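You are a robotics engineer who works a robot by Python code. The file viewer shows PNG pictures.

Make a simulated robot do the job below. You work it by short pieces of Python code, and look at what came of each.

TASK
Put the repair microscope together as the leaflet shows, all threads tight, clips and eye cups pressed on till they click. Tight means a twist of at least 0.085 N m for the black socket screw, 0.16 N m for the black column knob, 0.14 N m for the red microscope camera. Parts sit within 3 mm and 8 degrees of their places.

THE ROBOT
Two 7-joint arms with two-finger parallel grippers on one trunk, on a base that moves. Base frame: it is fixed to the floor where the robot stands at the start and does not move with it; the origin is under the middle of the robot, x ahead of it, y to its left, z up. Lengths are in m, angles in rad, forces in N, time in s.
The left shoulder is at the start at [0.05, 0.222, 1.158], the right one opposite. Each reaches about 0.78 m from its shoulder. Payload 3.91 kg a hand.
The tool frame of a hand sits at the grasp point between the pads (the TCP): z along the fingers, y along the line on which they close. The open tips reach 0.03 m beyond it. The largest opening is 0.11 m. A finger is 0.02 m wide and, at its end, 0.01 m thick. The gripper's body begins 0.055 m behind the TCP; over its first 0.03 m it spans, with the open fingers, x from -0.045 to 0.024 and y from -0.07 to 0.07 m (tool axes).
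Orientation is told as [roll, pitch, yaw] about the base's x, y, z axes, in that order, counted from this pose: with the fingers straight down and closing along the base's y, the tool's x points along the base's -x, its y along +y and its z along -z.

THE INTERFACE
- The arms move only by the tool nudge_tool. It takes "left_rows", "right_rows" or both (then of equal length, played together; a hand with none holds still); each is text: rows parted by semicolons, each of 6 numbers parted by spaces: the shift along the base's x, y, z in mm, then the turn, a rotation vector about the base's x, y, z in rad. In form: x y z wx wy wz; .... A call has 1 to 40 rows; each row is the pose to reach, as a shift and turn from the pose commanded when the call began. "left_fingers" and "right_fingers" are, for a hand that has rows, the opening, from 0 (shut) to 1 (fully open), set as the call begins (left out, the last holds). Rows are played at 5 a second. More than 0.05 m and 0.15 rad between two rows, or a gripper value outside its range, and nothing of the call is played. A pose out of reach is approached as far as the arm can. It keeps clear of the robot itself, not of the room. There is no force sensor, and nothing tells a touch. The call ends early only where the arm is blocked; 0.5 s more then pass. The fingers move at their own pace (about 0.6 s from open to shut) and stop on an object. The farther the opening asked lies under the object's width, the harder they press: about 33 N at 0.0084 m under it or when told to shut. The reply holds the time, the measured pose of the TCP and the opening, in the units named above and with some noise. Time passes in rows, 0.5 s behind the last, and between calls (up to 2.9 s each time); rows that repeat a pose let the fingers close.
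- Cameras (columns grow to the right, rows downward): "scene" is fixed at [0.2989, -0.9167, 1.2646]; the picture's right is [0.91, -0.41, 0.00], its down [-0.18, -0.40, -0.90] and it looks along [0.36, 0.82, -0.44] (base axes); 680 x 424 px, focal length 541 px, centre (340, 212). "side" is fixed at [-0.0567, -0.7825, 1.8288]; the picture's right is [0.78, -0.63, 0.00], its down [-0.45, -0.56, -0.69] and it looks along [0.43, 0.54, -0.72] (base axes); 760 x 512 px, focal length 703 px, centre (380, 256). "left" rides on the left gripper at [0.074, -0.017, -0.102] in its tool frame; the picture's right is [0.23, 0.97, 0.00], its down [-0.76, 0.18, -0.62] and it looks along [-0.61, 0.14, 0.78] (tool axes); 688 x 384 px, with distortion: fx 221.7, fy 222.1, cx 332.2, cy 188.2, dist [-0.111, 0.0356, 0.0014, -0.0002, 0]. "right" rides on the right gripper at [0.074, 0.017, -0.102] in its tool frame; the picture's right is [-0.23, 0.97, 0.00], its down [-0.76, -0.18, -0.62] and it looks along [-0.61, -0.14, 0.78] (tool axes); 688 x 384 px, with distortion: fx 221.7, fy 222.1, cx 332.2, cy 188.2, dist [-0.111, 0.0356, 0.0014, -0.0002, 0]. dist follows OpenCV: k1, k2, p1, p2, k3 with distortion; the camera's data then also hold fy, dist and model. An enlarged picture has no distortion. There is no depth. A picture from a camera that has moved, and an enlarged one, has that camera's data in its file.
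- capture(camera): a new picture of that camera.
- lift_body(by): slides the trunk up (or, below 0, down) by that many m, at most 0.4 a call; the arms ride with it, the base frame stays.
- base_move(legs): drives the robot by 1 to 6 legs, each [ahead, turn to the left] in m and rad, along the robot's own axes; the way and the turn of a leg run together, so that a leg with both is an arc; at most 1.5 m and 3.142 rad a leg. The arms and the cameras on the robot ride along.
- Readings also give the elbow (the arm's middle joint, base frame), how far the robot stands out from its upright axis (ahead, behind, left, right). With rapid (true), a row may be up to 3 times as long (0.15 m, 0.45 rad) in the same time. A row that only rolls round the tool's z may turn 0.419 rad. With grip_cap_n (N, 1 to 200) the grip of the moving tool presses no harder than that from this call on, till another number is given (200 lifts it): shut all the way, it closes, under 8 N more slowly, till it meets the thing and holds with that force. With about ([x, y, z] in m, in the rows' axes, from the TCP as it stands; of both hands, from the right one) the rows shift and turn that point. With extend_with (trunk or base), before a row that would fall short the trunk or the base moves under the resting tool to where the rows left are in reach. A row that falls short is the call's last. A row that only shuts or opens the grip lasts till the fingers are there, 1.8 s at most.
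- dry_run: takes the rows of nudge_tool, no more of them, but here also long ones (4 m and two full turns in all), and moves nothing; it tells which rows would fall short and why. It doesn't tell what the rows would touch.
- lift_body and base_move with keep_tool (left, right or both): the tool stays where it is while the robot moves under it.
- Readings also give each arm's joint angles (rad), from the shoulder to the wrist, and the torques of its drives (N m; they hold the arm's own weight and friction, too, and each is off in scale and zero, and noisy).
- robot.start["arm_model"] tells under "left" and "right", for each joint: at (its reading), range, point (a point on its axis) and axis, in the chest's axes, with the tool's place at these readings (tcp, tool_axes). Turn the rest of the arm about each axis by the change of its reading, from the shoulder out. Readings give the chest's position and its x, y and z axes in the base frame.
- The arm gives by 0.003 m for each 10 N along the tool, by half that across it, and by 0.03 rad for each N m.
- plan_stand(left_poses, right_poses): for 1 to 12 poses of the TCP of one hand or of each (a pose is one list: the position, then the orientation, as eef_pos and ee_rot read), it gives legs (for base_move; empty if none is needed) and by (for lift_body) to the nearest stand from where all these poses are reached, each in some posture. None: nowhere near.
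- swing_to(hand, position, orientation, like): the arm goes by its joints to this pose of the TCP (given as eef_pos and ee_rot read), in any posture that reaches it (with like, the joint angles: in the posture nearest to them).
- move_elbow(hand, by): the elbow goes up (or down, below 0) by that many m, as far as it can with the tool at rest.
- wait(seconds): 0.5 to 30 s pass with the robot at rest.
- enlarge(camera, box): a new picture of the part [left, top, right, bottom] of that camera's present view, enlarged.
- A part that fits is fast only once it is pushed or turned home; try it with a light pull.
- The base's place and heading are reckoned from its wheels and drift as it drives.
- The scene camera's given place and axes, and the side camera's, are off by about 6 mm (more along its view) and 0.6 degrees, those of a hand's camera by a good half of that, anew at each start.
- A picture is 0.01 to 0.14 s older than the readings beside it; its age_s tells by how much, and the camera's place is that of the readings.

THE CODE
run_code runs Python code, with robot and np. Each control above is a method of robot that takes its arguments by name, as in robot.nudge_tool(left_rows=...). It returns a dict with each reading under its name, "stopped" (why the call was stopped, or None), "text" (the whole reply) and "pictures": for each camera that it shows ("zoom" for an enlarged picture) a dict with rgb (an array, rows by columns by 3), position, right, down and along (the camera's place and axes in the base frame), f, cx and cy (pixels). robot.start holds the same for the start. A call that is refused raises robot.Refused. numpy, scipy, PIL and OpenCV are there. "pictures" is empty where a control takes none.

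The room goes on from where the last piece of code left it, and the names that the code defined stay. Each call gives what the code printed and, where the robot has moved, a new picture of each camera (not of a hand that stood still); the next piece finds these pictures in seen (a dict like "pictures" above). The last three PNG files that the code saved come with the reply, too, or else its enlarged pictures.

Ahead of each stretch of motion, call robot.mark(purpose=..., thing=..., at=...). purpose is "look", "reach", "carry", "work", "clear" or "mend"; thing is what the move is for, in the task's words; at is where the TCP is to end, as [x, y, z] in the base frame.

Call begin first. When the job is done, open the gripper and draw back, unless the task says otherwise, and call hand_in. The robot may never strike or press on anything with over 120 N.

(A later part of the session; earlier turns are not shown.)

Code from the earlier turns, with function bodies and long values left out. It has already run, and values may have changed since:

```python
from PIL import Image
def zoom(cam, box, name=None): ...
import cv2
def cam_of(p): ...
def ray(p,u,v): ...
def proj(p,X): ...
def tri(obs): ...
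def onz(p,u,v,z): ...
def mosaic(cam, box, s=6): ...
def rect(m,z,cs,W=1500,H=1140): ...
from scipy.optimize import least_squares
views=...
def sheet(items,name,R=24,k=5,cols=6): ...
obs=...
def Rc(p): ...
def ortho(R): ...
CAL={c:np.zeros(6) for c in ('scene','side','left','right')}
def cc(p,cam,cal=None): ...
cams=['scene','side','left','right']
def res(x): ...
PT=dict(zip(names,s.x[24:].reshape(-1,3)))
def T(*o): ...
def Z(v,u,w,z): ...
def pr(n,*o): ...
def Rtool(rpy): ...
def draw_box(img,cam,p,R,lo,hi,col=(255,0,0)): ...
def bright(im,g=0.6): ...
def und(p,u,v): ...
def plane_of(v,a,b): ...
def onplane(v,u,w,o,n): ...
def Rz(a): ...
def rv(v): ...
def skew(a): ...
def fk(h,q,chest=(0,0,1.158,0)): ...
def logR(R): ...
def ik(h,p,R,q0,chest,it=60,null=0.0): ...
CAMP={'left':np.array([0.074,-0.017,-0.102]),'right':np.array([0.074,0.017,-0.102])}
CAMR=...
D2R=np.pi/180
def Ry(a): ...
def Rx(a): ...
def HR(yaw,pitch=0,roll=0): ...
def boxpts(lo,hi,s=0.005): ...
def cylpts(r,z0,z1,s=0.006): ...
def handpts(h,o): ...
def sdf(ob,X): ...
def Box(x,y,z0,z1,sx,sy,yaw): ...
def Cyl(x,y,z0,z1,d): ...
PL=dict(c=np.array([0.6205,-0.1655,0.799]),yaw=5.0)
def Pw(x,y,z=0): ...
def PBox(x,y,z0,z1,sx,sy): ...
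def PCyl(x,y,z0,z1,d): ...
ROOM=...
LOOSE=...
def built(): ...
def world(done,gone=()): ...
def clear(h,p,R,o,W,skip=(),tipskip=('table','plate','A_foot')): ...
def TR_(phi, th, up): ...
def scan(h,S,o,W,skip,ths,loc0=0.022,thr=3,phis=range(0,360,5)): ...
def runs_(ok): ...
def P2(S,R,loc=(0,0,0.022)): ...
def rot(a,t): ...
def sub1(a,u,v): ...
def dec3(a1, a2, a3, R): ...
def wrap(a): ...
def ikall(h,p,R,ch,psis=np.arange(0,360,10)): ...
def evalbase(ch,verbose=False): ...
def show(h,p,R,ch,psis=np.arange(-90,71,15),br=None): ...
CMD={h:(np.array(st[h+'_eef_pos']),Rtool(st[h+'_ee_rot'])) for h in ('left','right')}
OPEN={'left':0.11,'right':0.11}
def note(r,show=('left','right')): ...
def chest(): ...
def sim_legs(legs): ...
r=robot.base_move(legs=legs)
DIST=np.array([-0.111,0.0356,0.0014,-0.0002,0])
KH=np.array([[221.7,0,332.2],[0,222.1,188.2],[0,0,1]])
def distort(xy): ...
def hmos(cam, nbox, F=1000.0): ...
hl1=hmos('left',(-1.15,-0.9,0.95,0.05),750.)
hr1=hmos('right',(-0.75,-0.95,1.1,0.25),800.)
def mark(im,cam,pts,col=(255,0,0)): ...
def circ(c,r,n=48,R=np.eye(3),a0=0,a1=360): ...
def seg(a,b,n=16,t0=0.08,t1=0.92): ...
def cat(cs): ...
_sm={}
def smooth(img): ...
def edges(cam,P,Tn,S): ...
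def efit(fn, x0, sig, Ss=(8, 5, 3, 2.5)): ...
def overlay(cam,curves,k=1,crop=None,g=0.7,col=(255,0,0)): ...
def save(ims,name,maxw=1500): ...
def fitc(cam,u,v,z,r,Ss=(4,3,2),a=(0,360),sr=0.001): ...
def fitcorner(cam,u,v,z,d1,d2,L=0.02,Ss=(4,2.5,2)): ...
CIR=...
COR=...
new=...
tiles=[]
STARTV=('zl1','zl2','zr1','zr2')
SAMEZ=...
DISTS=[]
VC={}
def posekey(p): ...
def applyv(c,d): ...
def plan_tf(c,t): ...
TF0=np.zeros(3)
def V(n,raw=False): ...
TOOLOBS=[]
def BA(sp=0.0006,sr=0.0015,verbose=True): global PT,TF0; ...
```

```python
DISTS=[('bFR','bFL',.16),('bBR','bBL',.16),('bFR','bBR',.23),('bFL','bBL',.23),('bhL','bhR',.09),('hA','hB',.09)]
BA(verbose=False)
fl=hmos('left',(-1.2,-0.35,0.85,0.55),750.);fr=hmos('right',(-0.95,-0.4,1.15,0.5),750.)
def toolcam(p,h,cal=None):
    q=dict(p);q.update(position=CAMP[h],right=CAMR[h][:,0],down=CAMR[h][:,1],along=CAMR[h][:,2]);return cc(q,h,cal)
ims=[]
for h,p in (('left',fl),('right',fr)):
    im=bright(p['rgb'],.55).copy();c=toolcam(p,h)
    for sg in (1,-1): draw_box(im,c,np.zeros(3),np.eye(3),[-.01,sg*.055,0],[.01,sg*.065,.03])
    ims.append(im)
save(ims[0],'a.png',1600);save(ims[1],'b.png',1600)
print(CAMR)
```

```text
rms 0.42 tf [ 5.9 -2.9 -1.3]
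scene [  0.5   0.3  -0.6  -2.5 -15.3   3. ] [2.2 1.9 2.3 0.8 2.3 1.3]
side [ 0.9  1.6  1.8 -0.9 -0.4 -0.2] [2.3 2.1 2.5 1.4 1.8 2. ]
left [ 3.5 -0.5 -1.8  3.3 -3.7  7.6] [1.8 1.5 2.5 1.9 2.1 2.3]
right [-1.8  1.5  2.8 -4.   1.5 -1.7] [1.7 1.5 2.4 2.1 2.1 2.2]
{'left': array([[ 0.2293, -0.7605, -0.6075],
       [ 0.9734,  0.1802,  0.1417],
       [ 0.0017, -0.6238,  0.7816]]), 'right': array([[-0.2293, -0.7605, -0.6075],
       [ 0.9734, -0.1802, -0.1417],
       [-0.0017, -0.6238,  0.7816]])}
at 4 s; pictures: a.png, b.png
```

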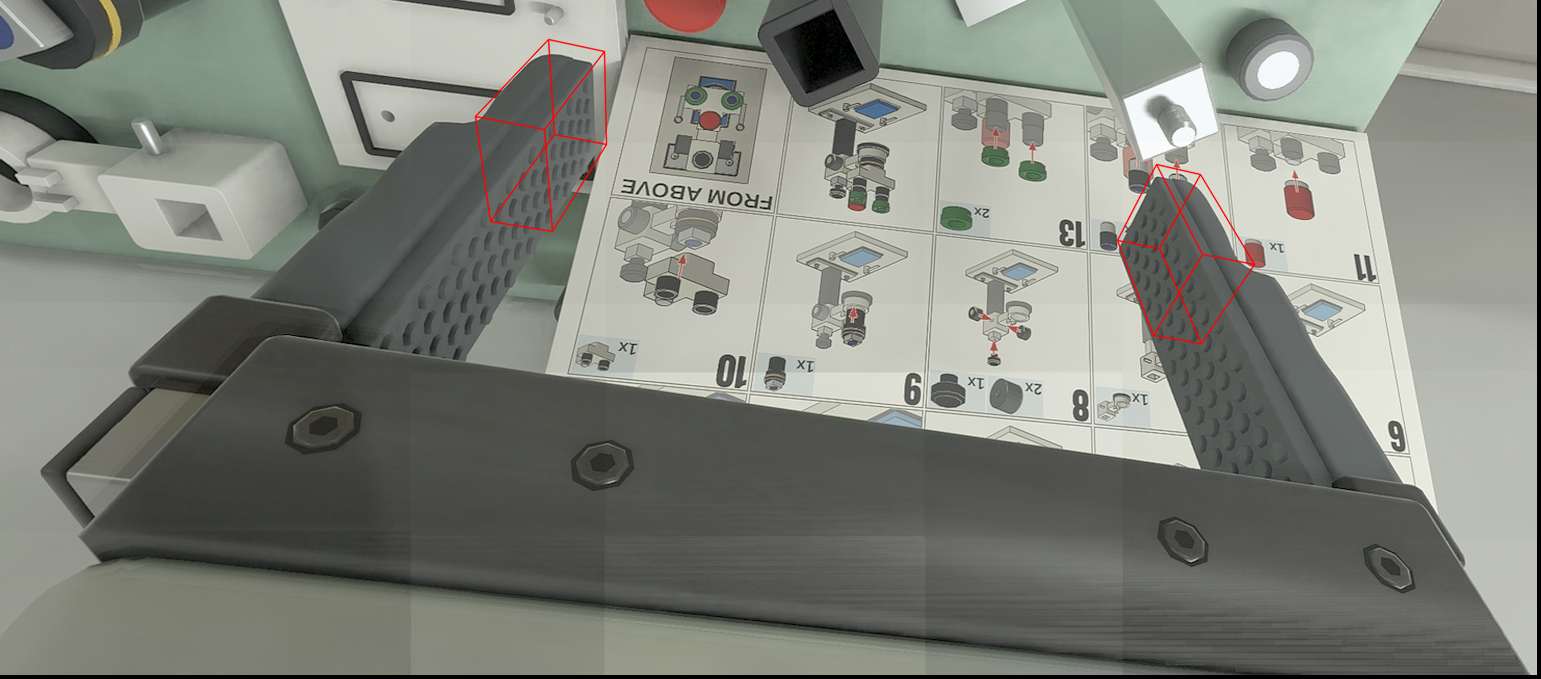

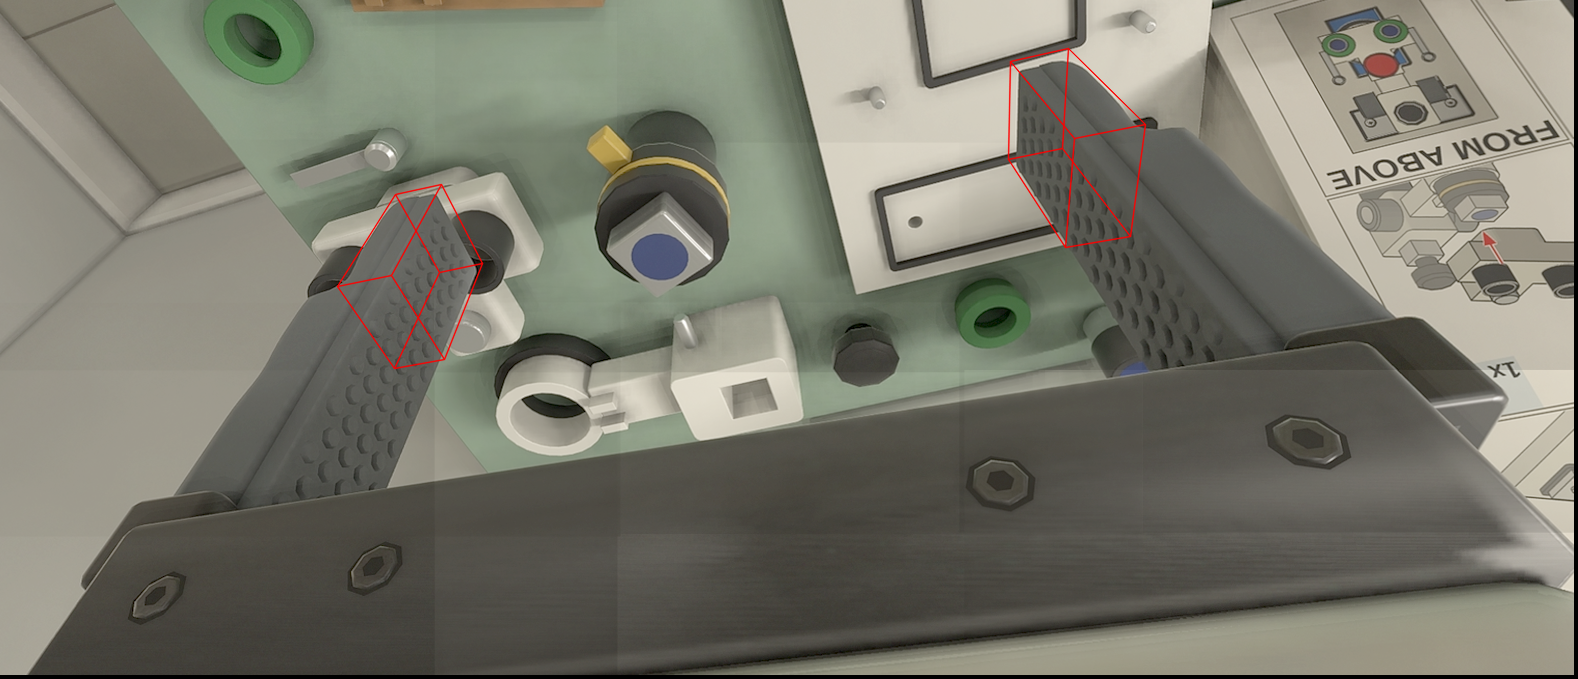

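```python
tips={};ims=[]
for h in ('left','right'):
    for sg in (-1,1):
        c=toolcam(fl,h);X=np.array([0,sg*.057,0.02])-c['position'];n=np.array([X@c['right'],X@c['down']])/(X@c['along'])
        p=hmos(h,(n[0]-.12,n[1]-.13,n[0]+.12,n[1]+.13),1500.);tips[h,sg]=p
        ims.append(cv2.resize(bright(p['rgb'],.5),None,fx=2,fy=2,interpolation=cv2.INTER_CUBIC))
save(ims[:2],'a.png',1600);save(ims[2:],'b.png',1600);print(ims[0].shape)
```

```text
(780, 718, 3)
at 4 s; pictures: a.png, b.png
```

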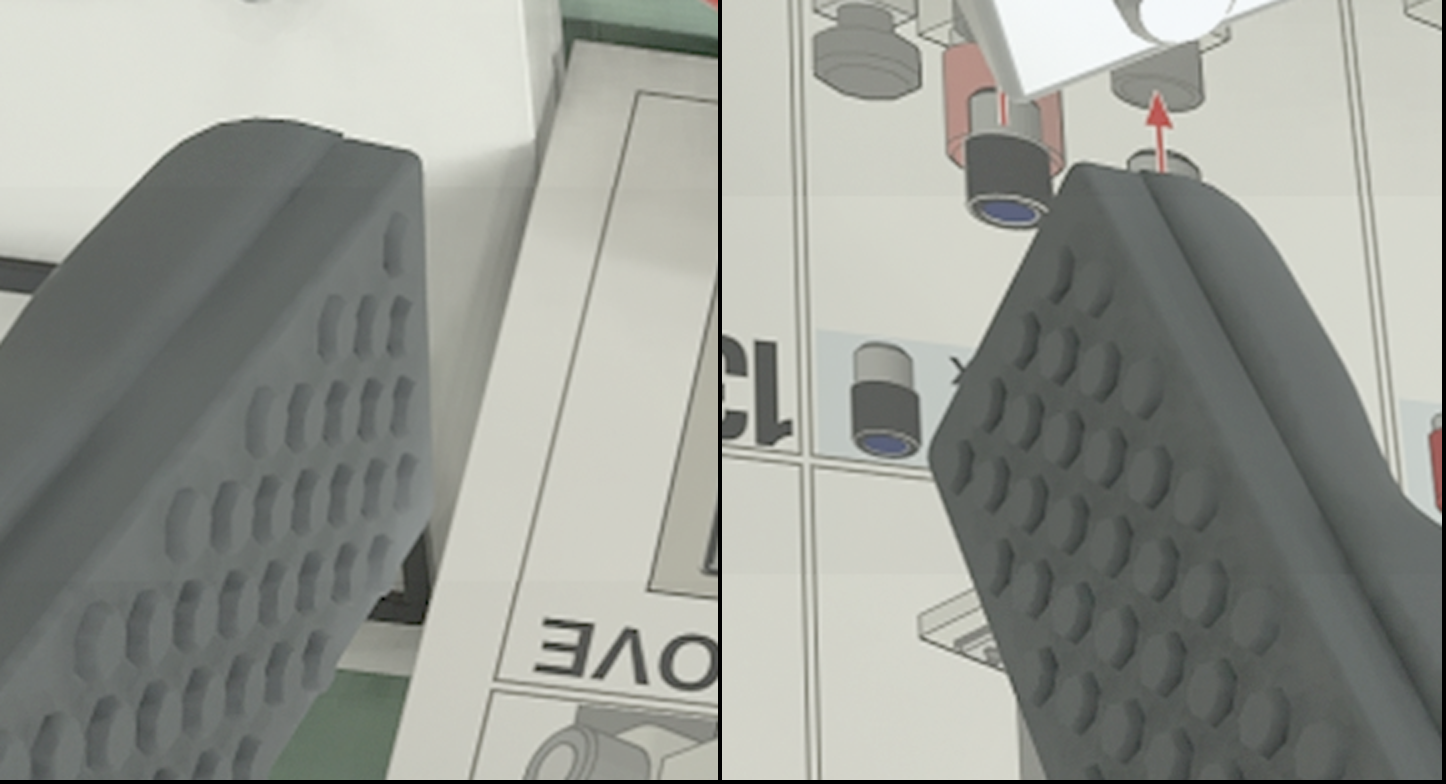

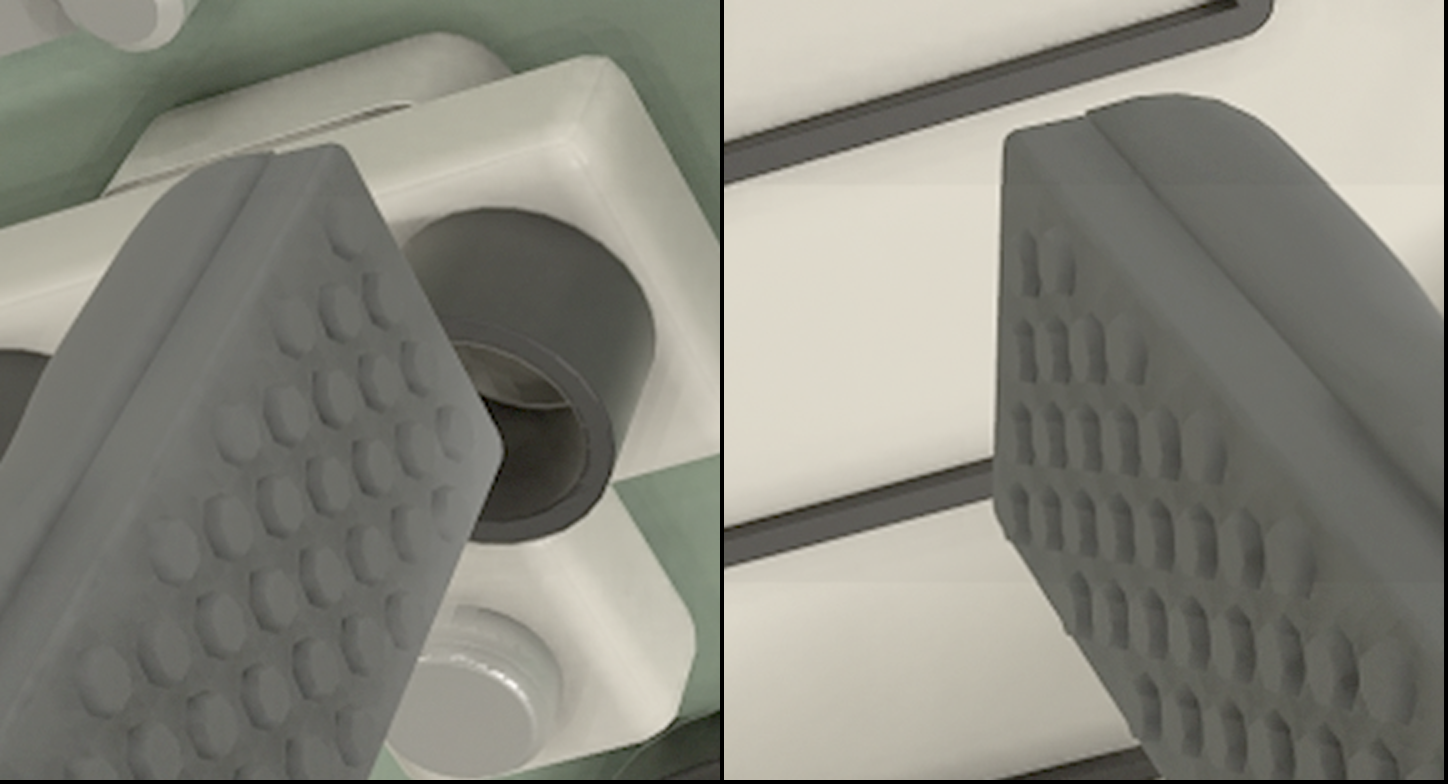

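```python
def h2(u,v): return ((u+0.5)/2-0.5,(v+0.5)/2-0.5)
TO=[]
for (h,sg),(a,b,c) in {('left',-1):((422,152),(432,512),(343,136)),('left',1):((354,161),(205,455),(421,171)),('right',-1):((341,141),(505,447),(275,153)),('right',1):((280,132),(269,512),(362,114))}.items():
    TO+=[(h,tips[h,sg],'near',sg,h2(*a),1.2),(h,tips[h,sg],'far',sg,h2(*b),2.0),(h,tips[h,sg],'notch',sg,h2(*c),1.2)]
for h,p,l in (('left',fl,[(323,428),(602,465),(1183,541),(1389,568)]),('right',fr,[(156,597),(375,568),(1000,483),(1308,441)])):
    for (n,sg),uv in zip((('so',-1),('si',-1),('si',1),('so',1)),l): TO.append((h,p,n,sg,uv,1.0))
TP0=np.array([.0098,.0555,.0295,.009,.059,.0295,.024,.022,.042,-.062]);TPS=np.array([.001,.0005,.0007,.002,.002,.001,.001,.01,.01,.005])
def toolpt(n,sg,t):
    return np.array({'near':[t[0],sg*t[1],t[2]],'far':[-t[0],sg*t[1],t[2]],'notch':[t[3],sg*t[4],t[5]],'si':[t[6],sg*t[7],t[9]],'so':[t[6],sg*t[8],t[9]]}[n])
def tres(cal,t):
    return np.concatenate([(proj(toolcam(p,h,cal),toolpt(n,sg,t))-uv)/s for h,p,n,sg,uv,s in TO]+[(t-TP0)/TPS])
def f_(x):
    cal={'left':x[:6],'right':x[6:12]}
    sd=np.array([.002,.002,.003,.002,.002,.002])
    return np.r_[tres(cal,x[12:]),(x[:3])/0.003,(x[3:6]-CAL['left'][3:])/0.002,x[6:9]/0.003,(x[9:12]-CAL['right'][3:])/0.002]
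s=least_squares(f_,np.r_[CAL['left'],CAL['right'],TP0],x_scale=1e-3)
print(np.round(s.x*1000,2));print(np.round(np.sqrt(np.diag(np.linalg.inv(s.jac.T@s.jac)))*1000,2));print(np.round(s.fun,1))
```

```text
[  4.8   -2.25  -1.17   4.    -6.17   8.95  -1.67  -0.05   4.05  -5.23   0.65  -5.12   9.66  55.73  29.46   9.84  59.17  29.27  23.21  25.28  46.12 -64.3 ]
[0.17 0.43 1.14 1.49 1.08 0.7  0.19 0.43 1.1  1.46 1.17 0.67 0.1  0.41 0.59 0.32 0.5  0.69 0.41 0.27 0.47 0.85]
[-0.2  0.1  0.2 -0.3 -0.1 -0.4  0.  -0.3 -0.2 -0.2 -0.8  0.5 -0.   0.1 -0.1  0.3 -0.3  0.4 -0.2  0.   0.1  0.3  0.  -0.4  0.  -0.   0.5 -0.2 -0.1  0.2  0.4
  0.4  0.6  0.4 -0.5 -0.2  0.1 -0.2  0.1 -0.1 -0.1  0.5 -0.1  0.4  0.1 -0.2 -0.8  0.3  0.4 -0.5  1.6 -0.8 -0.4  0.3 -1.2  0.7 -0.6 -0.   1.4 -0.6 -0.4 -1.7]
at 4 s; pictures: none, as the robot has not moved
```

```python
TPAR=s.x[12:].copy()
def _to(cal):
    # tool geometry re-solved linearly inside (kept near the fit)
    return tres(cal,TPAR)[:-10]
TOOLOBS=[_to]
BA()
for a,b in (('bFR','bFL'),('bBR','bBL'),('bFR','bBR'),('bFL','bBL'),('bhL','bhR'),('hA','hB')): d=PT[b]-PT[a];print(a,b,round(np.linalg.norm(d)*1000,2),round(np.arctan2(d[1],d[0])/D2R,2))
```

```text
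rms 0.49 tf [ 5.8 -3.1 -1.3]
scene [  0.4   1.4  -0.2  -3.  -16.1   2.9] [1.3 0.8 1.  0.7 1.2 0.8]
side [ 0.4  1.7  2.1 -1.7 -0.8 -0.6] [1.6 1.6 1.1 1.2 1.1 1.1]
left [ 4.7 -2.2 -1.2  4.1 -5.6  8.3] [0.1 0.1 0.1 0.8 0.8 0.7]
right [-1.7 -0.   4.  -5.1  0.6 -4.8] [0.1 0.1 0.1 0.7 0.7 0.6]
view [0.2512 0.0837 1.1577] [ 0.6 -0.1 -0.6  0.3  0.3  1. ]
view [ 0.2756 -0.1858  1.1009] [-0.6  0.1  0.6  2.1  0.4 -0.4]
view [0.471  0.0112 1.1572] [ 0.   0.   0.2 -0.4 -0.2  1.6]
view [ 0.496  -0.2569  1.1021] [-0.  -0.  -0.1  1.1 -0.2 -1.6]
W1 [ 0.549  -0.4058  0.8004] [0.6 0.6 0.5]
W2 [ 0.5536 -0.3832  0.8004] [0.6 0.6 0.5]
bFR [ 0.5177 -0.259   0.7969] [0.5 0.6 0.5]
bFL [ 0.5041 -0.0996  0.7969] [0.5 0.6 0.5]
kA [0.5067 0.0081 0.8031] [0.6 0.6 0.5]
kB [0.578  0.2349 0.8031] [0.8 0.7 0.5]
clipL [0.5233 0.2014 0.7971] [0.7 0.7 0.5]
hA [0.5182 0.1475 0.787 ] [0.7 0.6 0.5]
hB [0.5745 0.0772 0.787 ] [0.6 0.6 0.5]
zl [ 0.6562 -0.3153  0.8651] [0.6 0.6 0.5]
eye2 [ 0.8091 -0.1055  0.8232] [0.6 0.7 0.5]
bhL [ 0.7014 -0.1176  0.7969] [0.6 0.6 0.5]
clipR [ 0.6225 -0.4404  0.7971] [0.7 0.7 0.5]
bBR [ 0.7469 -0.2392  0.7969] [0.6 0.7 0.5]
bBL [ 0.7333 -0.0798  0.7969] [0.5 0.7 0.5]
sq1 [ 0.7639 -0.2907  0.8289] [0.6 0.7 0.5]
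sq2 [ 0.7901 -0.3133  0.8289] [0.6 0.7 0.5]
stud [0.5464 0.1118 0.9775] [0.6 0.6 0.5]
eye1 [ 0.5046 -0.0573  0.8232] [0.5 0.6 0.5]
bhR [ 0.7091 -0.2073  0.7969] [0.6 0.6 0.5]
bFR bFL 160.01 94.9
bBR bBL 159.97 94.9
bFR bBR 230.01 4.94
bFL bBL 230.01 4.93
bhL bhR 90.02 -85.12
hA hB 90.03 -51.33
at 4 s; pictures: none, as the robot has not moved
```

```python
c4=np.mean([PT[k] for k in('bFR','bFL','bBR','bBL')],0);PL.update(c=c4,yaw=4.92);PL0=dict(PL);print(PL)
def toP(X): return Rz(PL['yaw']*D2R).T@(np.asarray(X)-PL['c'])
print(toP(PT['bhL']),toP(PT['bhR']))
def rectc(c,sx,sy,yaw,sides='FLBR',n=14,t0=.1,R=None):
    R=Rz(yaw*D2R) if R is None else R;k=lambda a,b:np.asarray(c)+R@[a*sx/2,b*sy/2,0]
    E={'F':(k(-1,-1),k(-1,1)),'L':(k(-1,1),k(1,1)),'B':(k(1,1),k(1,-1)),'R':(k(1,-1),k(-1,-1))}
    return cat([seg(*E[s_],n,t0,1-t0) for s_ in sides])
def sil(cam,a,b,r,n=8,sides=(1,-1)):
    a=np.asarray(a,float);b=np.asarray(b,float);ax=(b-a)/np.linalg.norm(b-a);d=cam['position']-a;d-=ax*(d@ax);L=np.linalg.norm(d);d/=L;e=np.cross(ax,d);k=r/L
    return cat([seg(a+r*(k*d+s_*np.sqrt(1-k*k)*e),b+r*(k*d+s_*np.sqrt(1-k*k)*e),n) for s_ in sides])
def arc(cam,c,r,near=True,n=16,w=80):
    d=cam['position']-np.asarray(c);a=np.arctan2(d[1],d[0])/D2R+(0 if near else 180);return circ(c,r,n,a0=a-w,a1=a+w)
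def dofit(fn,x0,sig,names=None,Ss=(6,4,3,2),k=2,crop=15):
    x,i=efit(fn,x0,sig,Ss)
    print(i,' '.join(f'{n}={v:.4f}' for n,v in zip(names.split(),x)) if names else x)
    return x,[overlay(c,[cur],k,crop) for c,cur in fn(x)]
Vs={n:V(n) for n in views}
ims=[]
# mat frame: outer-top edges on the far side, inner-top edges on the near side
def fn(x):
    c=Pw(x[0],x[1],x[2]);cb=Pw(x[0],x[1],0);y=PL['yaw'];o=[]
    o.append((Vs['mS3'],cat([rectc(c,x[3],x[4],y,'LB'),rectc(c,x[5],x[6],y,'FR'),rectc(cb,x[3],x[4],y,'FR'),rectc(cb,x[5],x[6],y,'LB')])))
    o.append((Vs['mD2'],cat([rectc(c,x[3],x[4],y,'LB'),rectc(c,x[5],x[6],y,'FR'),rectc(cb,x[3],x[4],y,'FR'),rectc(cb,x[5],x[6],y,'LB')])))
    o.append((Vs['hr1'],cat([rectc(c,x[3],x[4],y,'LB'),rectc(c,x[5],x[6],y,'R'),rectc(cb,x[5],x[6],y,'LB')])))
    return o
xm,im=dofit(fn,[-.035,0,.003,.096,.063,.090,.057],[.002]*7,'X Y h ox oy ix iy',k=1);ims+=im
def fn(x):
    c=Pw(x[0],x[1],x[2]);cb=Pw(x[0],x[1],0);y=PL['yaw'];o=[]
    o.append((Vs['mD2'],cat([rectc(c,x[3],x[4],y,'LB'),rectc(c,x[5],x[6],y,'FR'),rectc(cb,x[3],x[4],y,'FR'),rectc(cb,x[5],x[6],y,'LB')])))
    o.append((Vs['mS3'],cat([rectc(c,x[3],x[4],y,'LB'),rectc(c,x[5],x[6],y,'F'),rectc(cb,x[3],x[4],y,'F'),rectc(cb,x[5],x[6],y,'LB')])))
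    return o
xc,im=dofit(fn,[.08,0,.003,.047,.121,.041,.115],[.002]*7,'X Y h ox oy ix iy',k=1);ims+=im
for sg in (1,-1):
    def fn(x):
        o=[]
        for v in('mS3','mD2','hr1','hl1'):
            c=Vs[v];o.append((c,cat([sil(c,Pw(x[0],x[1],0.001),Pw(x[0],x[1],x[2]-.002),x[3]),arc(c,Pw(x[0],x[1],x[2]),x[4],False,8)])))
        return o
    x,im=dofit(fn,[.0105,.052*sg,.012,.003,.0018],[.001]*5,'X Y h r rt',Ss=(4,3,2),k=3,crop=12);ims+=im
save(ims,'a.png')
```

```text
{'c': array([ 0.6255, -0.1694,  0.7969]), 'yaw': 4.92}
[0.0801 0.0451 0.    ] [ 0.08  -0.045 -0.   ]
{'inl': np.float64(1.0), 'rms': 0.16} X=-0.0349 Y=0.0000 h=0.0030 ox=0.0979 oy=0.0639 ix=0.0914 iy=0.0573
{'inl': np.float64(0.99), 'rms': 0.16} X=0.0803 Y=0.0001 h=0.0030 ox=0.0478 oy=0.1220 ix=0.0411 iy=0.1153
{'inl': np.float64(0.99), 'rms': 0.17} X=0.0100 Y=0.0520 h=0.0121 r=0.0030 rt=0.0021
{'inl': np.float64(0.9), 'rms': 0.26} X=0.0101 Y=-0.0521 h=0.0121 r=0.0030 rt=0.0019
at 4 s; pictures: a.png
```

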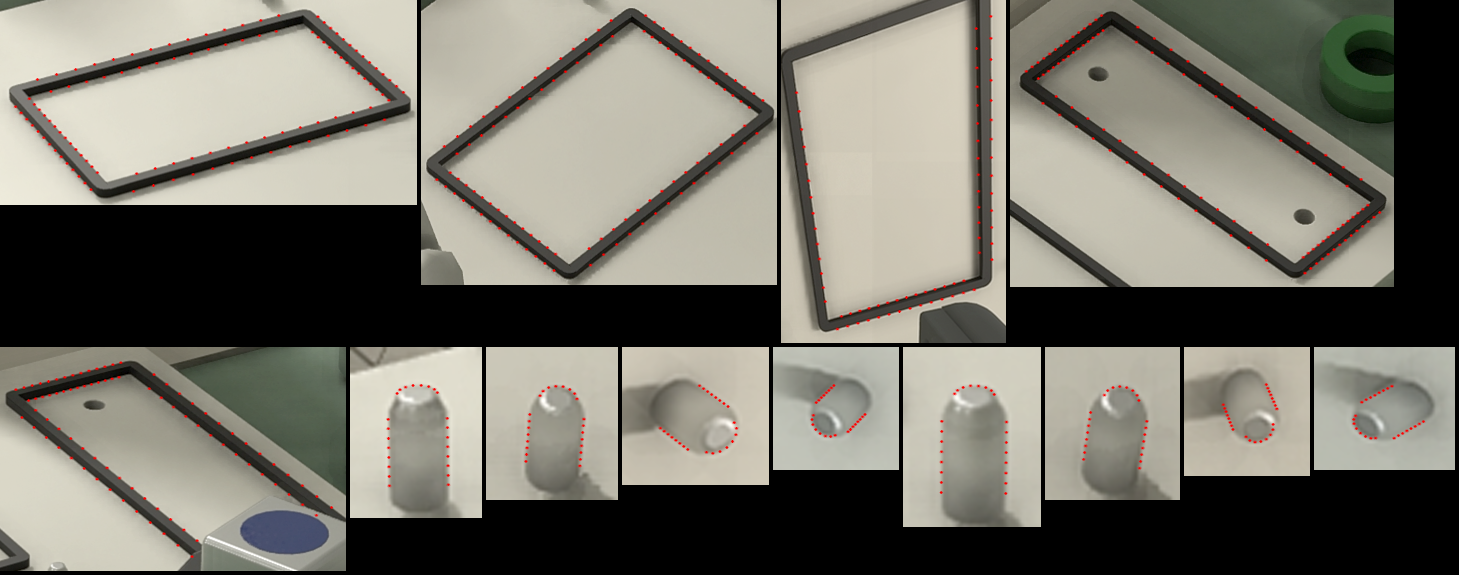

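```python
ZT=0.7789
ims=[];OBJ={}
def TT(*o): return tri([(Vs[v],u,w) for v,u,w in o])[0]
a=TT(('mS1',133,526),('mD1',388,468));b=TT(('mS1',329,437),('mD1',500,281));c=(a+b)/2
def fn(x):
    c=[x[0],x[1],x[2]];cb=[x[0],x[1],x[6]]
    return [(Vs['hl1'],cat([rectc(c,x[4],x[5],x[3],'LB'),rectc(cb,x[4],x[5],x[3],'R')])),(Vs['mD1'],cat([rectc(c,x[4],x[5],x[3],'LB'),rectc(cb,x[4],x[5],x[3],'FR')])),(Vs['mS1'],cat([rectc(c,x[4],x[5],x[3],'LB'),rectc(cb,x[4],x[5],x[3],'FR')])),(Vs['zl1'],cat([rectc(c,x[4],x[5],x[3],'B'),rectc(cb,x[4],x[5],x[3],'FR')]))]
x,im=dofit(fn,[c[0],c[1],.789,2.5,.09,.056,ZT],[.002,.002,.001,2,.001,.001,.001],'x y ztop yaw sx sy zbot',k=1);ims+=im;OBJ['mat']=x
for n,vs,y0 in (('clipL',('hl1','mD1','mS1','zl1'),189),('clipR',('hr1','mD2','mS2'),-84)):
    def fn(x):
        o=[];R=Rz(x[3]*D2R);c0=np.array([x[0],x[1],0])
        for v in vs:
            cam=Vs[v];o.append((cam,cat([circ(c0+[0,0,x[2]],.005,16),rectc(c0+R@[(x[5]+.008)/2,0,0]+[0,0,x[6]],x[5]-.008,x[7],x[3],'LRB',10)]+([sil(cam,c0+[0,0,ZT+.002],c0+[0,0,ZT+.010],x[4])] if v[0]=='m' else []))))
        return o
    x,im=dofit(fn,[*PT[n],y0,.007,.048,.790,.008],[.001,.001,.001,2,.001,.002,.001,.001],'x y ztop yaw r L zb w',Ss=(4,3,2),k=2);ims+=im;OBJ[n]=x
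c=(PT['hA']+PT['hB'])/2;print(c)
def fn(x):
    o=[];ct=[c[0],c[1],x[0]]
    o.append((Vs['hl1'],rectc(ct,x[1],x[1],38.67,'LBR',t0=.2)));o.append((Vs['mS1'],rectc(ct,x[1],x[1],38.67,'LB',t0=.2)));o.append((Vs['mD1'],rectc(ct,x[1],x[1],38.67,'L',t0=.2)))
    o.append((Vs['hl1'],rectc(c,x[2],x[3],38.67,'BR')))
    o.append((Vs['mS1'],cat([rectc(c,x[2],x[3],38.67,'L'),rectc([c[0],c[1],x[4]],x[2],x[3],38.67,'F')])))
    return o
x,im=dofit(fn,[.967,.022,.04,.114,ZT],[.002,.001,.001,.001,.001],'ztop w fx fy zbot',k=1);ims+=im
sc=Vs['hl1'];c=onz(sc,782,462,.889)
def fn(x):
    c=x[:3]
    return [(Vs['hl1'],cat([rectc(c,x[4],x[4],x[3],t0=.2),rectc(c,x[5],x[5],x[3],t0=.2)])),(Vs['mS1'],cat([rectc(c,x[4],x[4],x[3],t0=.2),rectc(c,x[5],x[5],x[3],t0=.2)]))]
print(onz(sc,720,441,.889),onz(sc,803,404,.889),onz(sc,843,487,.889),onz(sc,760,522,.889))
d=onz(sc,803,404,.889)-onz(sc,720,441,.889);yaw=np.arctan2(d[1],d[0])/D2R-90
x,im=dofit(fn,[c[0],c[1],.889,yaw,.034,.024],[.002,.002,.002,3,.002,.002],'x y ztop yaw o i',k=2);ims+=im;OBJ['sleeve']=x
for n,a in (('S1',TT(('mS2',190,752),('mD2',648,972))),('S2',TT(('mS2',166,688),('mD2',599,908)))):
    def fn(x):
        o=[];c0=np.array([x[0],x[1],0])
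        for v in('mS2','mD2','zr1','hr1'):
            cam=Vs[v];cs=[sil(cam,c0+[0,0,x[4]+.001],c0+[0,0,x[2]-.001],x[3],5),arc(cam,c0+[0,0,x[2]-.0003],x[3]-.0003,False,10,60)]
            if v=='mS2': cs+=[circ(c0+[0,0,x[4]+.0003],x[3]-.0003,4,a0=a_,a1=a_+15) for a_ in(178,295)]+[sil(cam,c0+[0,0,.7925],c0+[0,0,.7945],x[5],3)]
            o.append((cam,cat(cs)))
        return o
    x,im=dofit(fn,[*a,.005,a[2]-.006,.003],[.001,.001,.001,.0005,.001,.0005],'x y ztop r zbot rs',Ss=(4,3,2),k=4,crop=22);ims+=im;OBJ[n]=x
save(ims,'a.png')
```

```text
{'inl': np.float64(0.95), 'rms': 0.18} x=0.4879 y=0.2559 ztop=0.7893 yaw=2.0823 sx=0.0924 sy=0.0563 zbot=0.7792
{'inl': np.float64(0.96), 'rms': 0.28} x=0.5233 y=0.2014 ztop=0.7970 yaw=188.8287 r=0.0070 L=0.0480 zb=0.7908 w=0.0079
{'inl': np.float64(0.82), 'rms': 0.36} x=0.6228 y=-0.4405 ztop=0.7971 yaw=-84.4563 r=0.0072 L=0.0477 zb=0.7902 w=0.0083
[0.5464 0.1123 0.787 ]
{'inl': np.float64(0.84), 'rms': 0.31} ztop=0.9652 w=0.0220 fx=0.0392 fy=0.1141 zbot=0.7765
[ 0.5793 -0.0121  0.889 ] [0.5593 0.015  0.889 ] [0.5867 0.0354 0.889 ] [0.6083 0.0067 0.889 ]
{'inl': np.float64(0.99), 'rms': 0.38} x=0.5832 y=0.0112 ztop=0.8893 yaw=37.2673 o=0.0362 i=0.0250
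{'inl': np.float64(0.94), 'rms': 0.25} x=0.5587 y=-0.3588 ztop=0.8043 r=0.0048 zbot=0.7972 rs=0.0029
{'inl': np.float64(0.97), 'rms': 0.26} x=0.5639 y=-0.3333 ztop=0.8042 r=0.0048 zbot=0.7973 rs=0.0029
at 4 s; pictures: none, as the robot has not moved
```

```python
import os
print(os.getcwd(),os.listdir('.'))
save(ims[:15],'b.png');save(ims[15:],'c.png')
```

```text
/workdir/runs/start0 ['now.json', '.link', '.new', 'a.png', '.mark', 'c.png', '.shown', 'printed.txt', 'pics', 'b.png']
at 4 s; pictures: b.png, c.png
```

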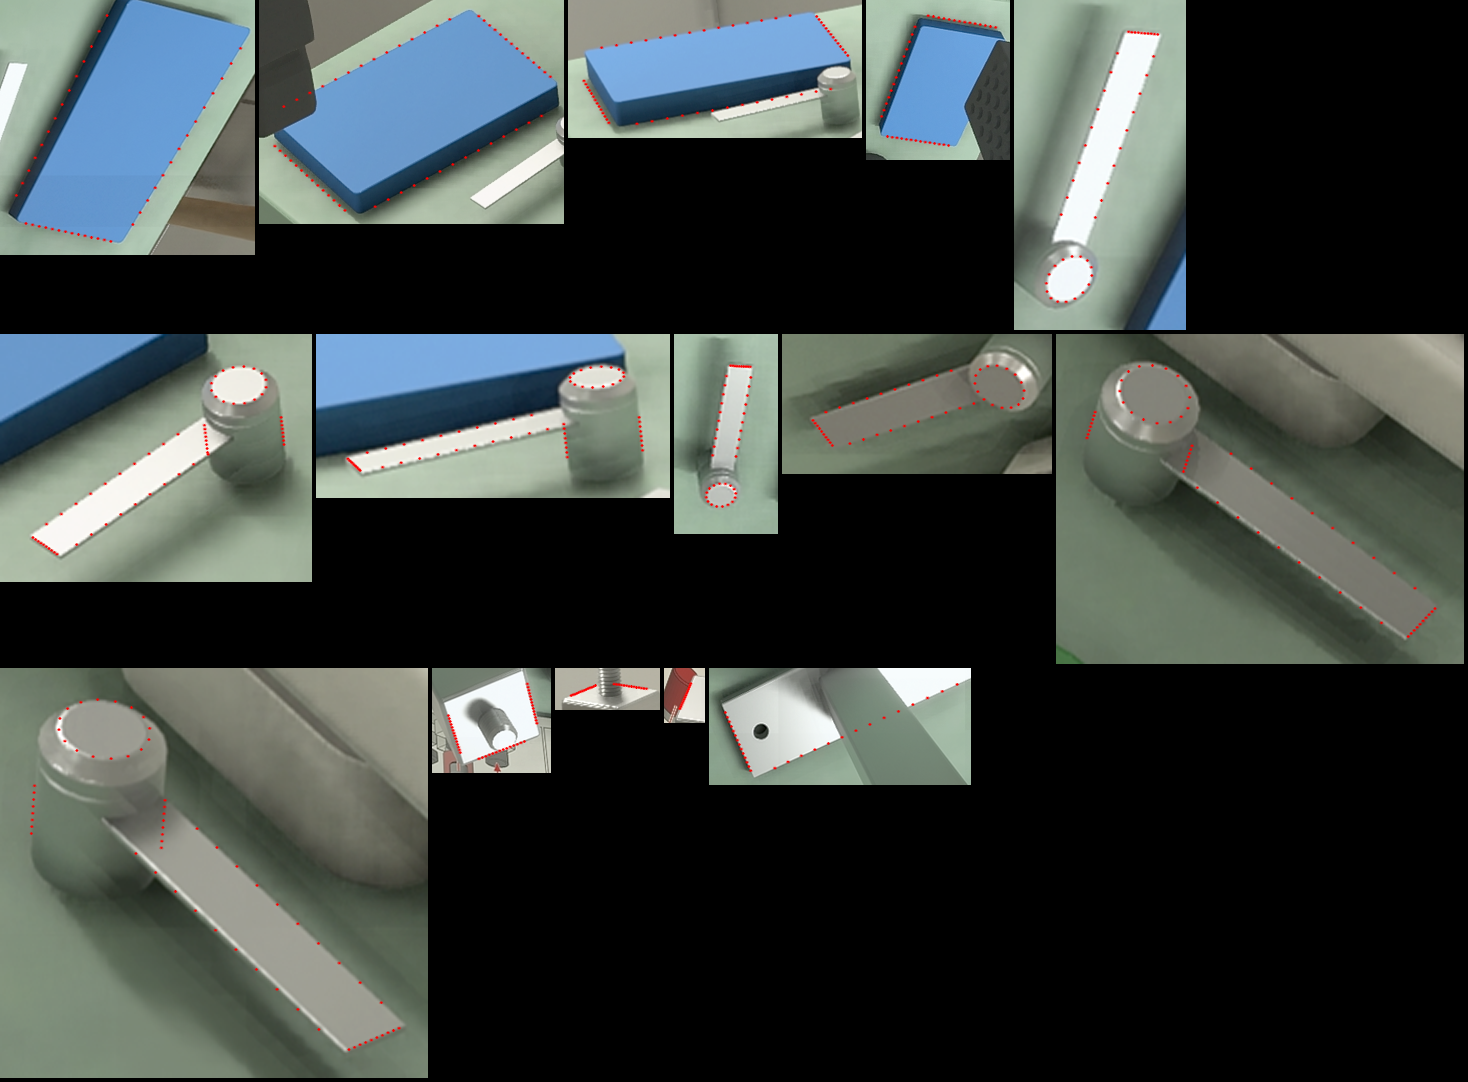

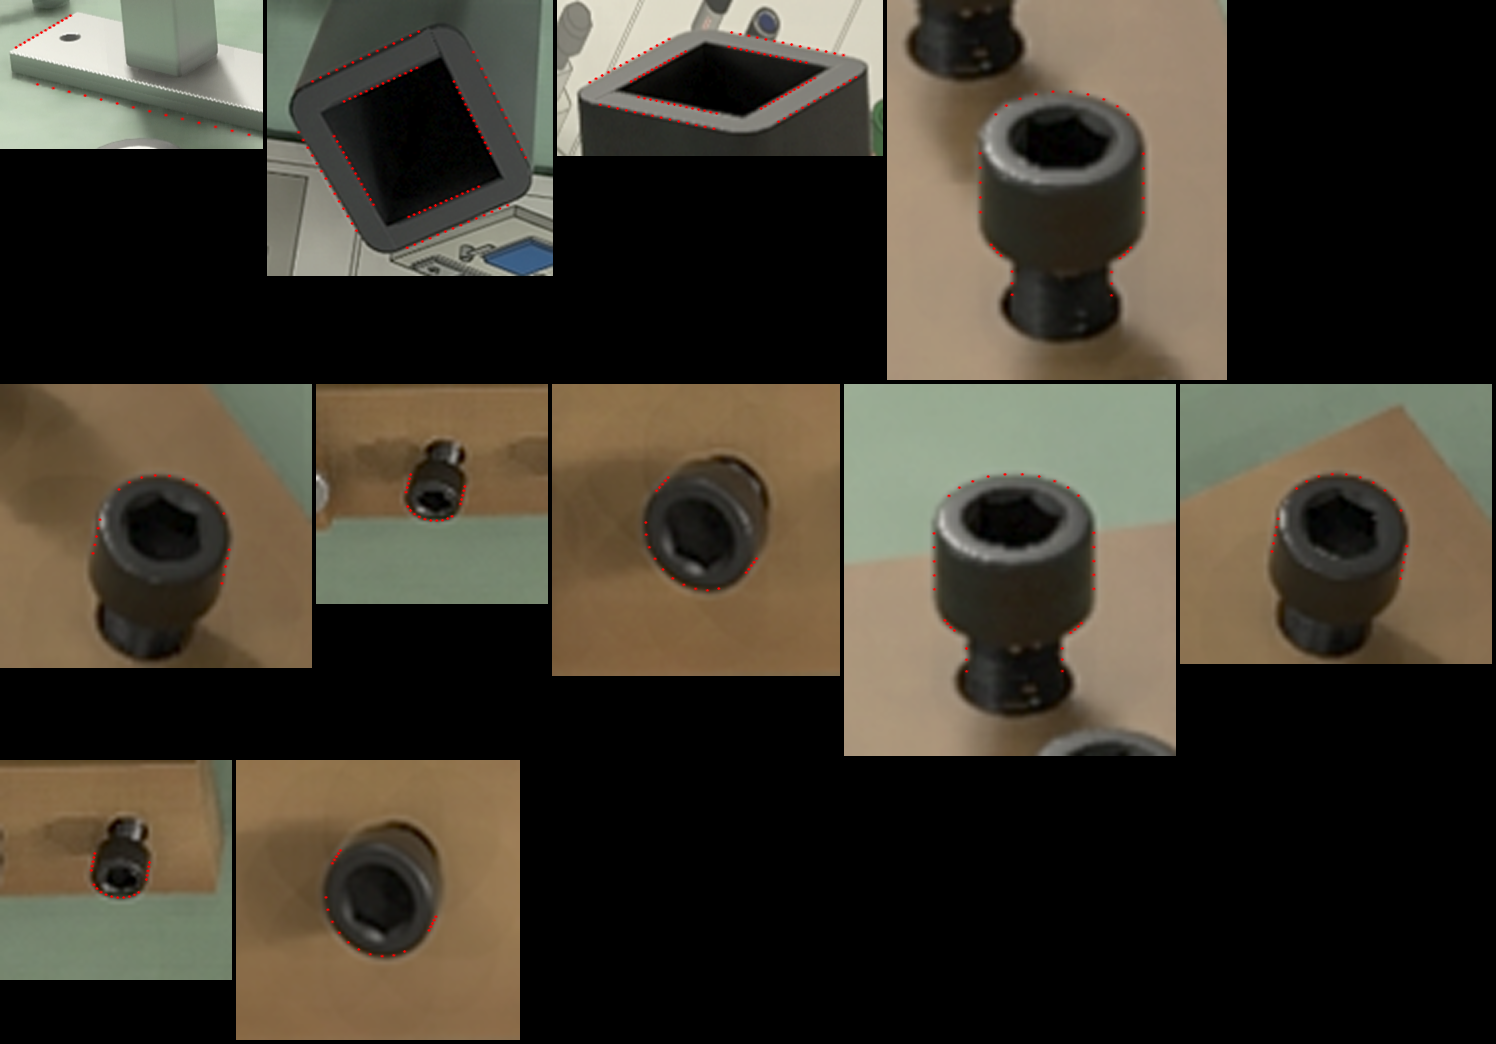

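```python
def slerp(Ra,Rb,t): return rv(logR(Rb@Ra.T)*t)@Ra
def path(start,wps,v=0.032,w=0.12,blend=0.4,ease=2):
    # wps: list of (p,R); returns poses, corners rounded, eased at both ends
    P=[start]+[(np.asarray(p,float),R) for p,R in wps]
    L=np.array([max(np.linalg.norm(b[0]-a[0])/v,np.linalg.norm(logR(b[1]@a[1].T))/w,1e-6) for a,b in zip(P,P[1:])]);S=np.r_[0,np.cumsum(L)]
    def lin(s):
        i=min(max(np.searchsorted(S,s,'right')-1,0),len(L)-1);t=(s-S[i])/L[i]
        return P[i][0]+(P[i+1][0]-P[i][0])*t,slerp(P[i][1],P[i+1][1],t)
    def mix(a,b,t): return a[0]+(b[0]-a[0])*t,slerp(a[1],b[1],t)
    def at(s):
        for i in range(1,len(P)-1):
            b=min(blend*L[i-1],blend*L[i],1.6)
            if abs(s-S[i])<b:
                t=(s-S[i]+b)/(2*b);return mix(mix(lin(S[i]-b),P[i],t),mix(P[i],lin(S[i]+b),t),t)
        return lin(s)
    n=max(1,int(np.ceil(S[-1]+ease*min(1,S[-1])-1e-6)));k=np.arange(n)+.5
    sp=np.minimum(1,np.minimum(k,n-k)/max(ease,1e-6)*1.0+0.0);sp=sp/sp.sum()*S[-1]
    return [at(min(s,S[-1])) for s in np.cumsum(sp)]
def rowtxt(h,poses):
    p0,R_=CMD[h];out=[];prev=np.zeros(3)
    for p,R in poses:
        w=logR(R@R_.T);n=np.linalg.norm(w)
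        if n>1e-6:
            w2=w*(1-2*np.pi/n)
            if np.linalg.norm(w2-prev)<np.linalg.norm(w-prev): w=w2
        prev=w;out.append(' '.join(f'{a:.2f}' for a in (p-p0)*1000)+' '+' '.join(f'{a:.4f}' for a in w))
    return '; '.join(out)
def dense(h,poses,k=3):
    P=[CMD[h]]+list(poses);return [(a[0]+(b[0]-a[0])*t,slerp(a[1],b[1],t)) for a,b in zip(P,P[1:]) for t in np.arange(1,k+1)/k]
def check(h,poses,o,W,skip=(),held=None,heldskip=(),dry=True):
    D=dense(h,poses);res_=[clear(h,p,R,o,W,skip) for p,R in D];i=int(np.argmin([a[0] for a in res_]))
    print(h,len(poses),'rows; hand clearance',res_[i],'at row',round((i+1)/3,1),end='; ')
    if held is not None:
        b=min((round(1000*sdf(ob,held@R.T+p).min(),1),n,round((j+1)/3,1)) for j,(p,R) in enumerate(D) for n,ob in W.items() if n not in heldskip and n not in skip);print('held',b,end='; ')
    if dry: print(robot.dry_run(**{h+'_rows':rowtxt(h,poses)})['text'])
    else: print()
def go(left=None,right=None,lo=None,ro=None,quiet=False,**kw):
    a={};n=max(len(left or []),len(right or []));P={}
    for h,ps,o in (('left',left,lo),('right',right,ro)):
        if ps:
            ps=list(ps)+[ps[-1]]*(n-len(ps));P[h]=ps;a[h+'_rows']=rowtxt(h,ps)
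            if o is not None: a[h+'_fingers']=float(np.clip(o/0.11,0,1));OPEN[h]=o
    r=robot.nudge_tool(**a,**kw)
    for h in P: CMD[h]=(P[h][-1][0].copy(),P[h][-1][1].copy())
    note(r,() if quiet else tuple(P))
    if r.get('stopped'): print(r['text'])
    return r
def mv(h,poses,o=None,**kw): return go(**{h:poses,h[0]+'o':o},**kw)
def MK(purpose,thing,at): robot.mark(purpose=purpose,thing=thing,at=[float(round(a,4)) for a in at])
UP=np.array([0,0,1.])
# clearance model in the present frame
sh=np.array([0.0052,-0.004,-0.002])
for ob in list(LOOSE.values())+list(ROOM.values()): ob['p']=ob['p']+sh
LOOSE['sleeve']=Box(.5832,.0112,ZT,.8893,.036,.036,37.3);LOOSE['column']=Box(.5464,.1123,ZT,.9775,.023,.023,38.67)
W=world([],[])
Rp=HR(8.83);pc=np.array([.5233,.2014,ZT+.005+.0295])
ps=path(CMD['left'],[(np.array([.530,.175,1.045]),HR(6)),(pc+[0,0.002,.14],Rp),(pc+[0,0,.035],Rp)])
check('left',ps,0.03,W);check('left',ps[:6],0.11,W,dry=False)
```

```text
left 13 rows; hand clearance (np.float64(20.1), 'body', 'column') at row 13.0; every row is in reach
left 6 rows; hand clearance (np.float64(22.3), 'tip', 'column') at row 6.0;
at 4 s; pictures: scene, side
```

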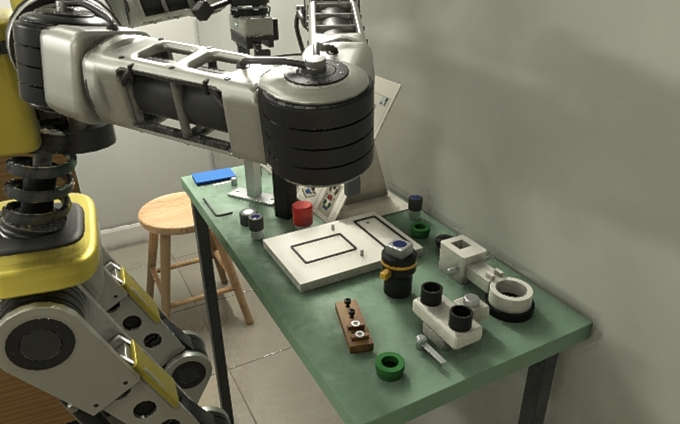

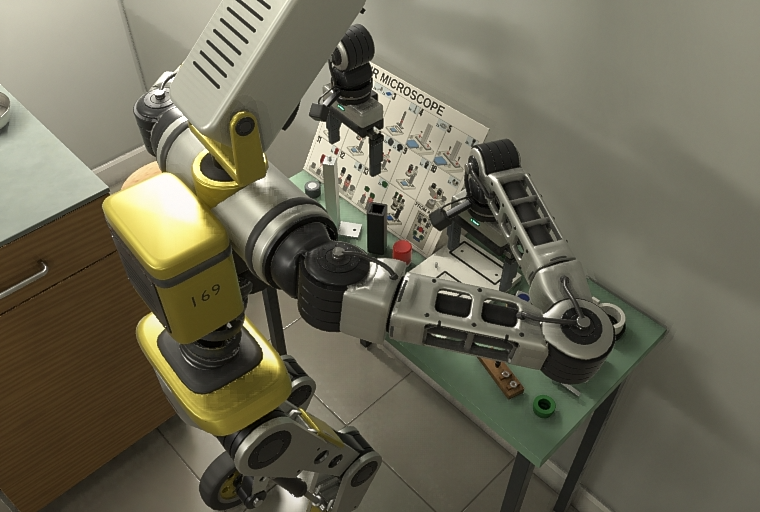

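```python
MK('reach','left stage clip',pc)
r=mv('left',ps,0.024)
def hv(h,X,half=0.22,F=1200.,halfy=None):
    p,R=CMD[h];c=(np.asarray(X)-p)@R-CAMP[h];c=c@CAMR[h];n=c[:2]/c[2];hy=halfy or half
    return hmos(h,(n[0]-half,n[1]-hy,n[0]+half,n[1]+hy),F)
def tool_of(p,h):
    # tool pose implied by a raw hand picture's camera data
    R=ortho(Rc(p))@CAMR[h].T;return np.array(p['position'])-R@CAMP[h],R
h1=hv('left',[.52,.20,.79],0.65,1000.,0.42);views['h1']=('left',h1)
print(tool_of(h1,'left')[0]-CMD['left'][0],logR(tool_of(h1,'left')[1]@CMD['left'][1].T))
Image.fromarray(mark(bright(h1['rgb'],.8).copy(),V('h1'),PT)).save('a.png')
```

```text
t=6.8 left pos [0.5256 0.1992 0.8483] err mm [ 2.3 -2.2 -0.1] mrad [ 1. -1. -0.] open 0.0243 q [ 1.12  1.27 -1.54  2.26 -1.94  1.35 -1.96] tau [6.01, 4.32, 4.68, 2.06, -0.04, -0.04, 0.1]
[ 0.0005 -0.0011 -0.0001] [ 0.0037  0.0033 -0.0015]
at 7 s; pictures: scene, left, side, a.png
```

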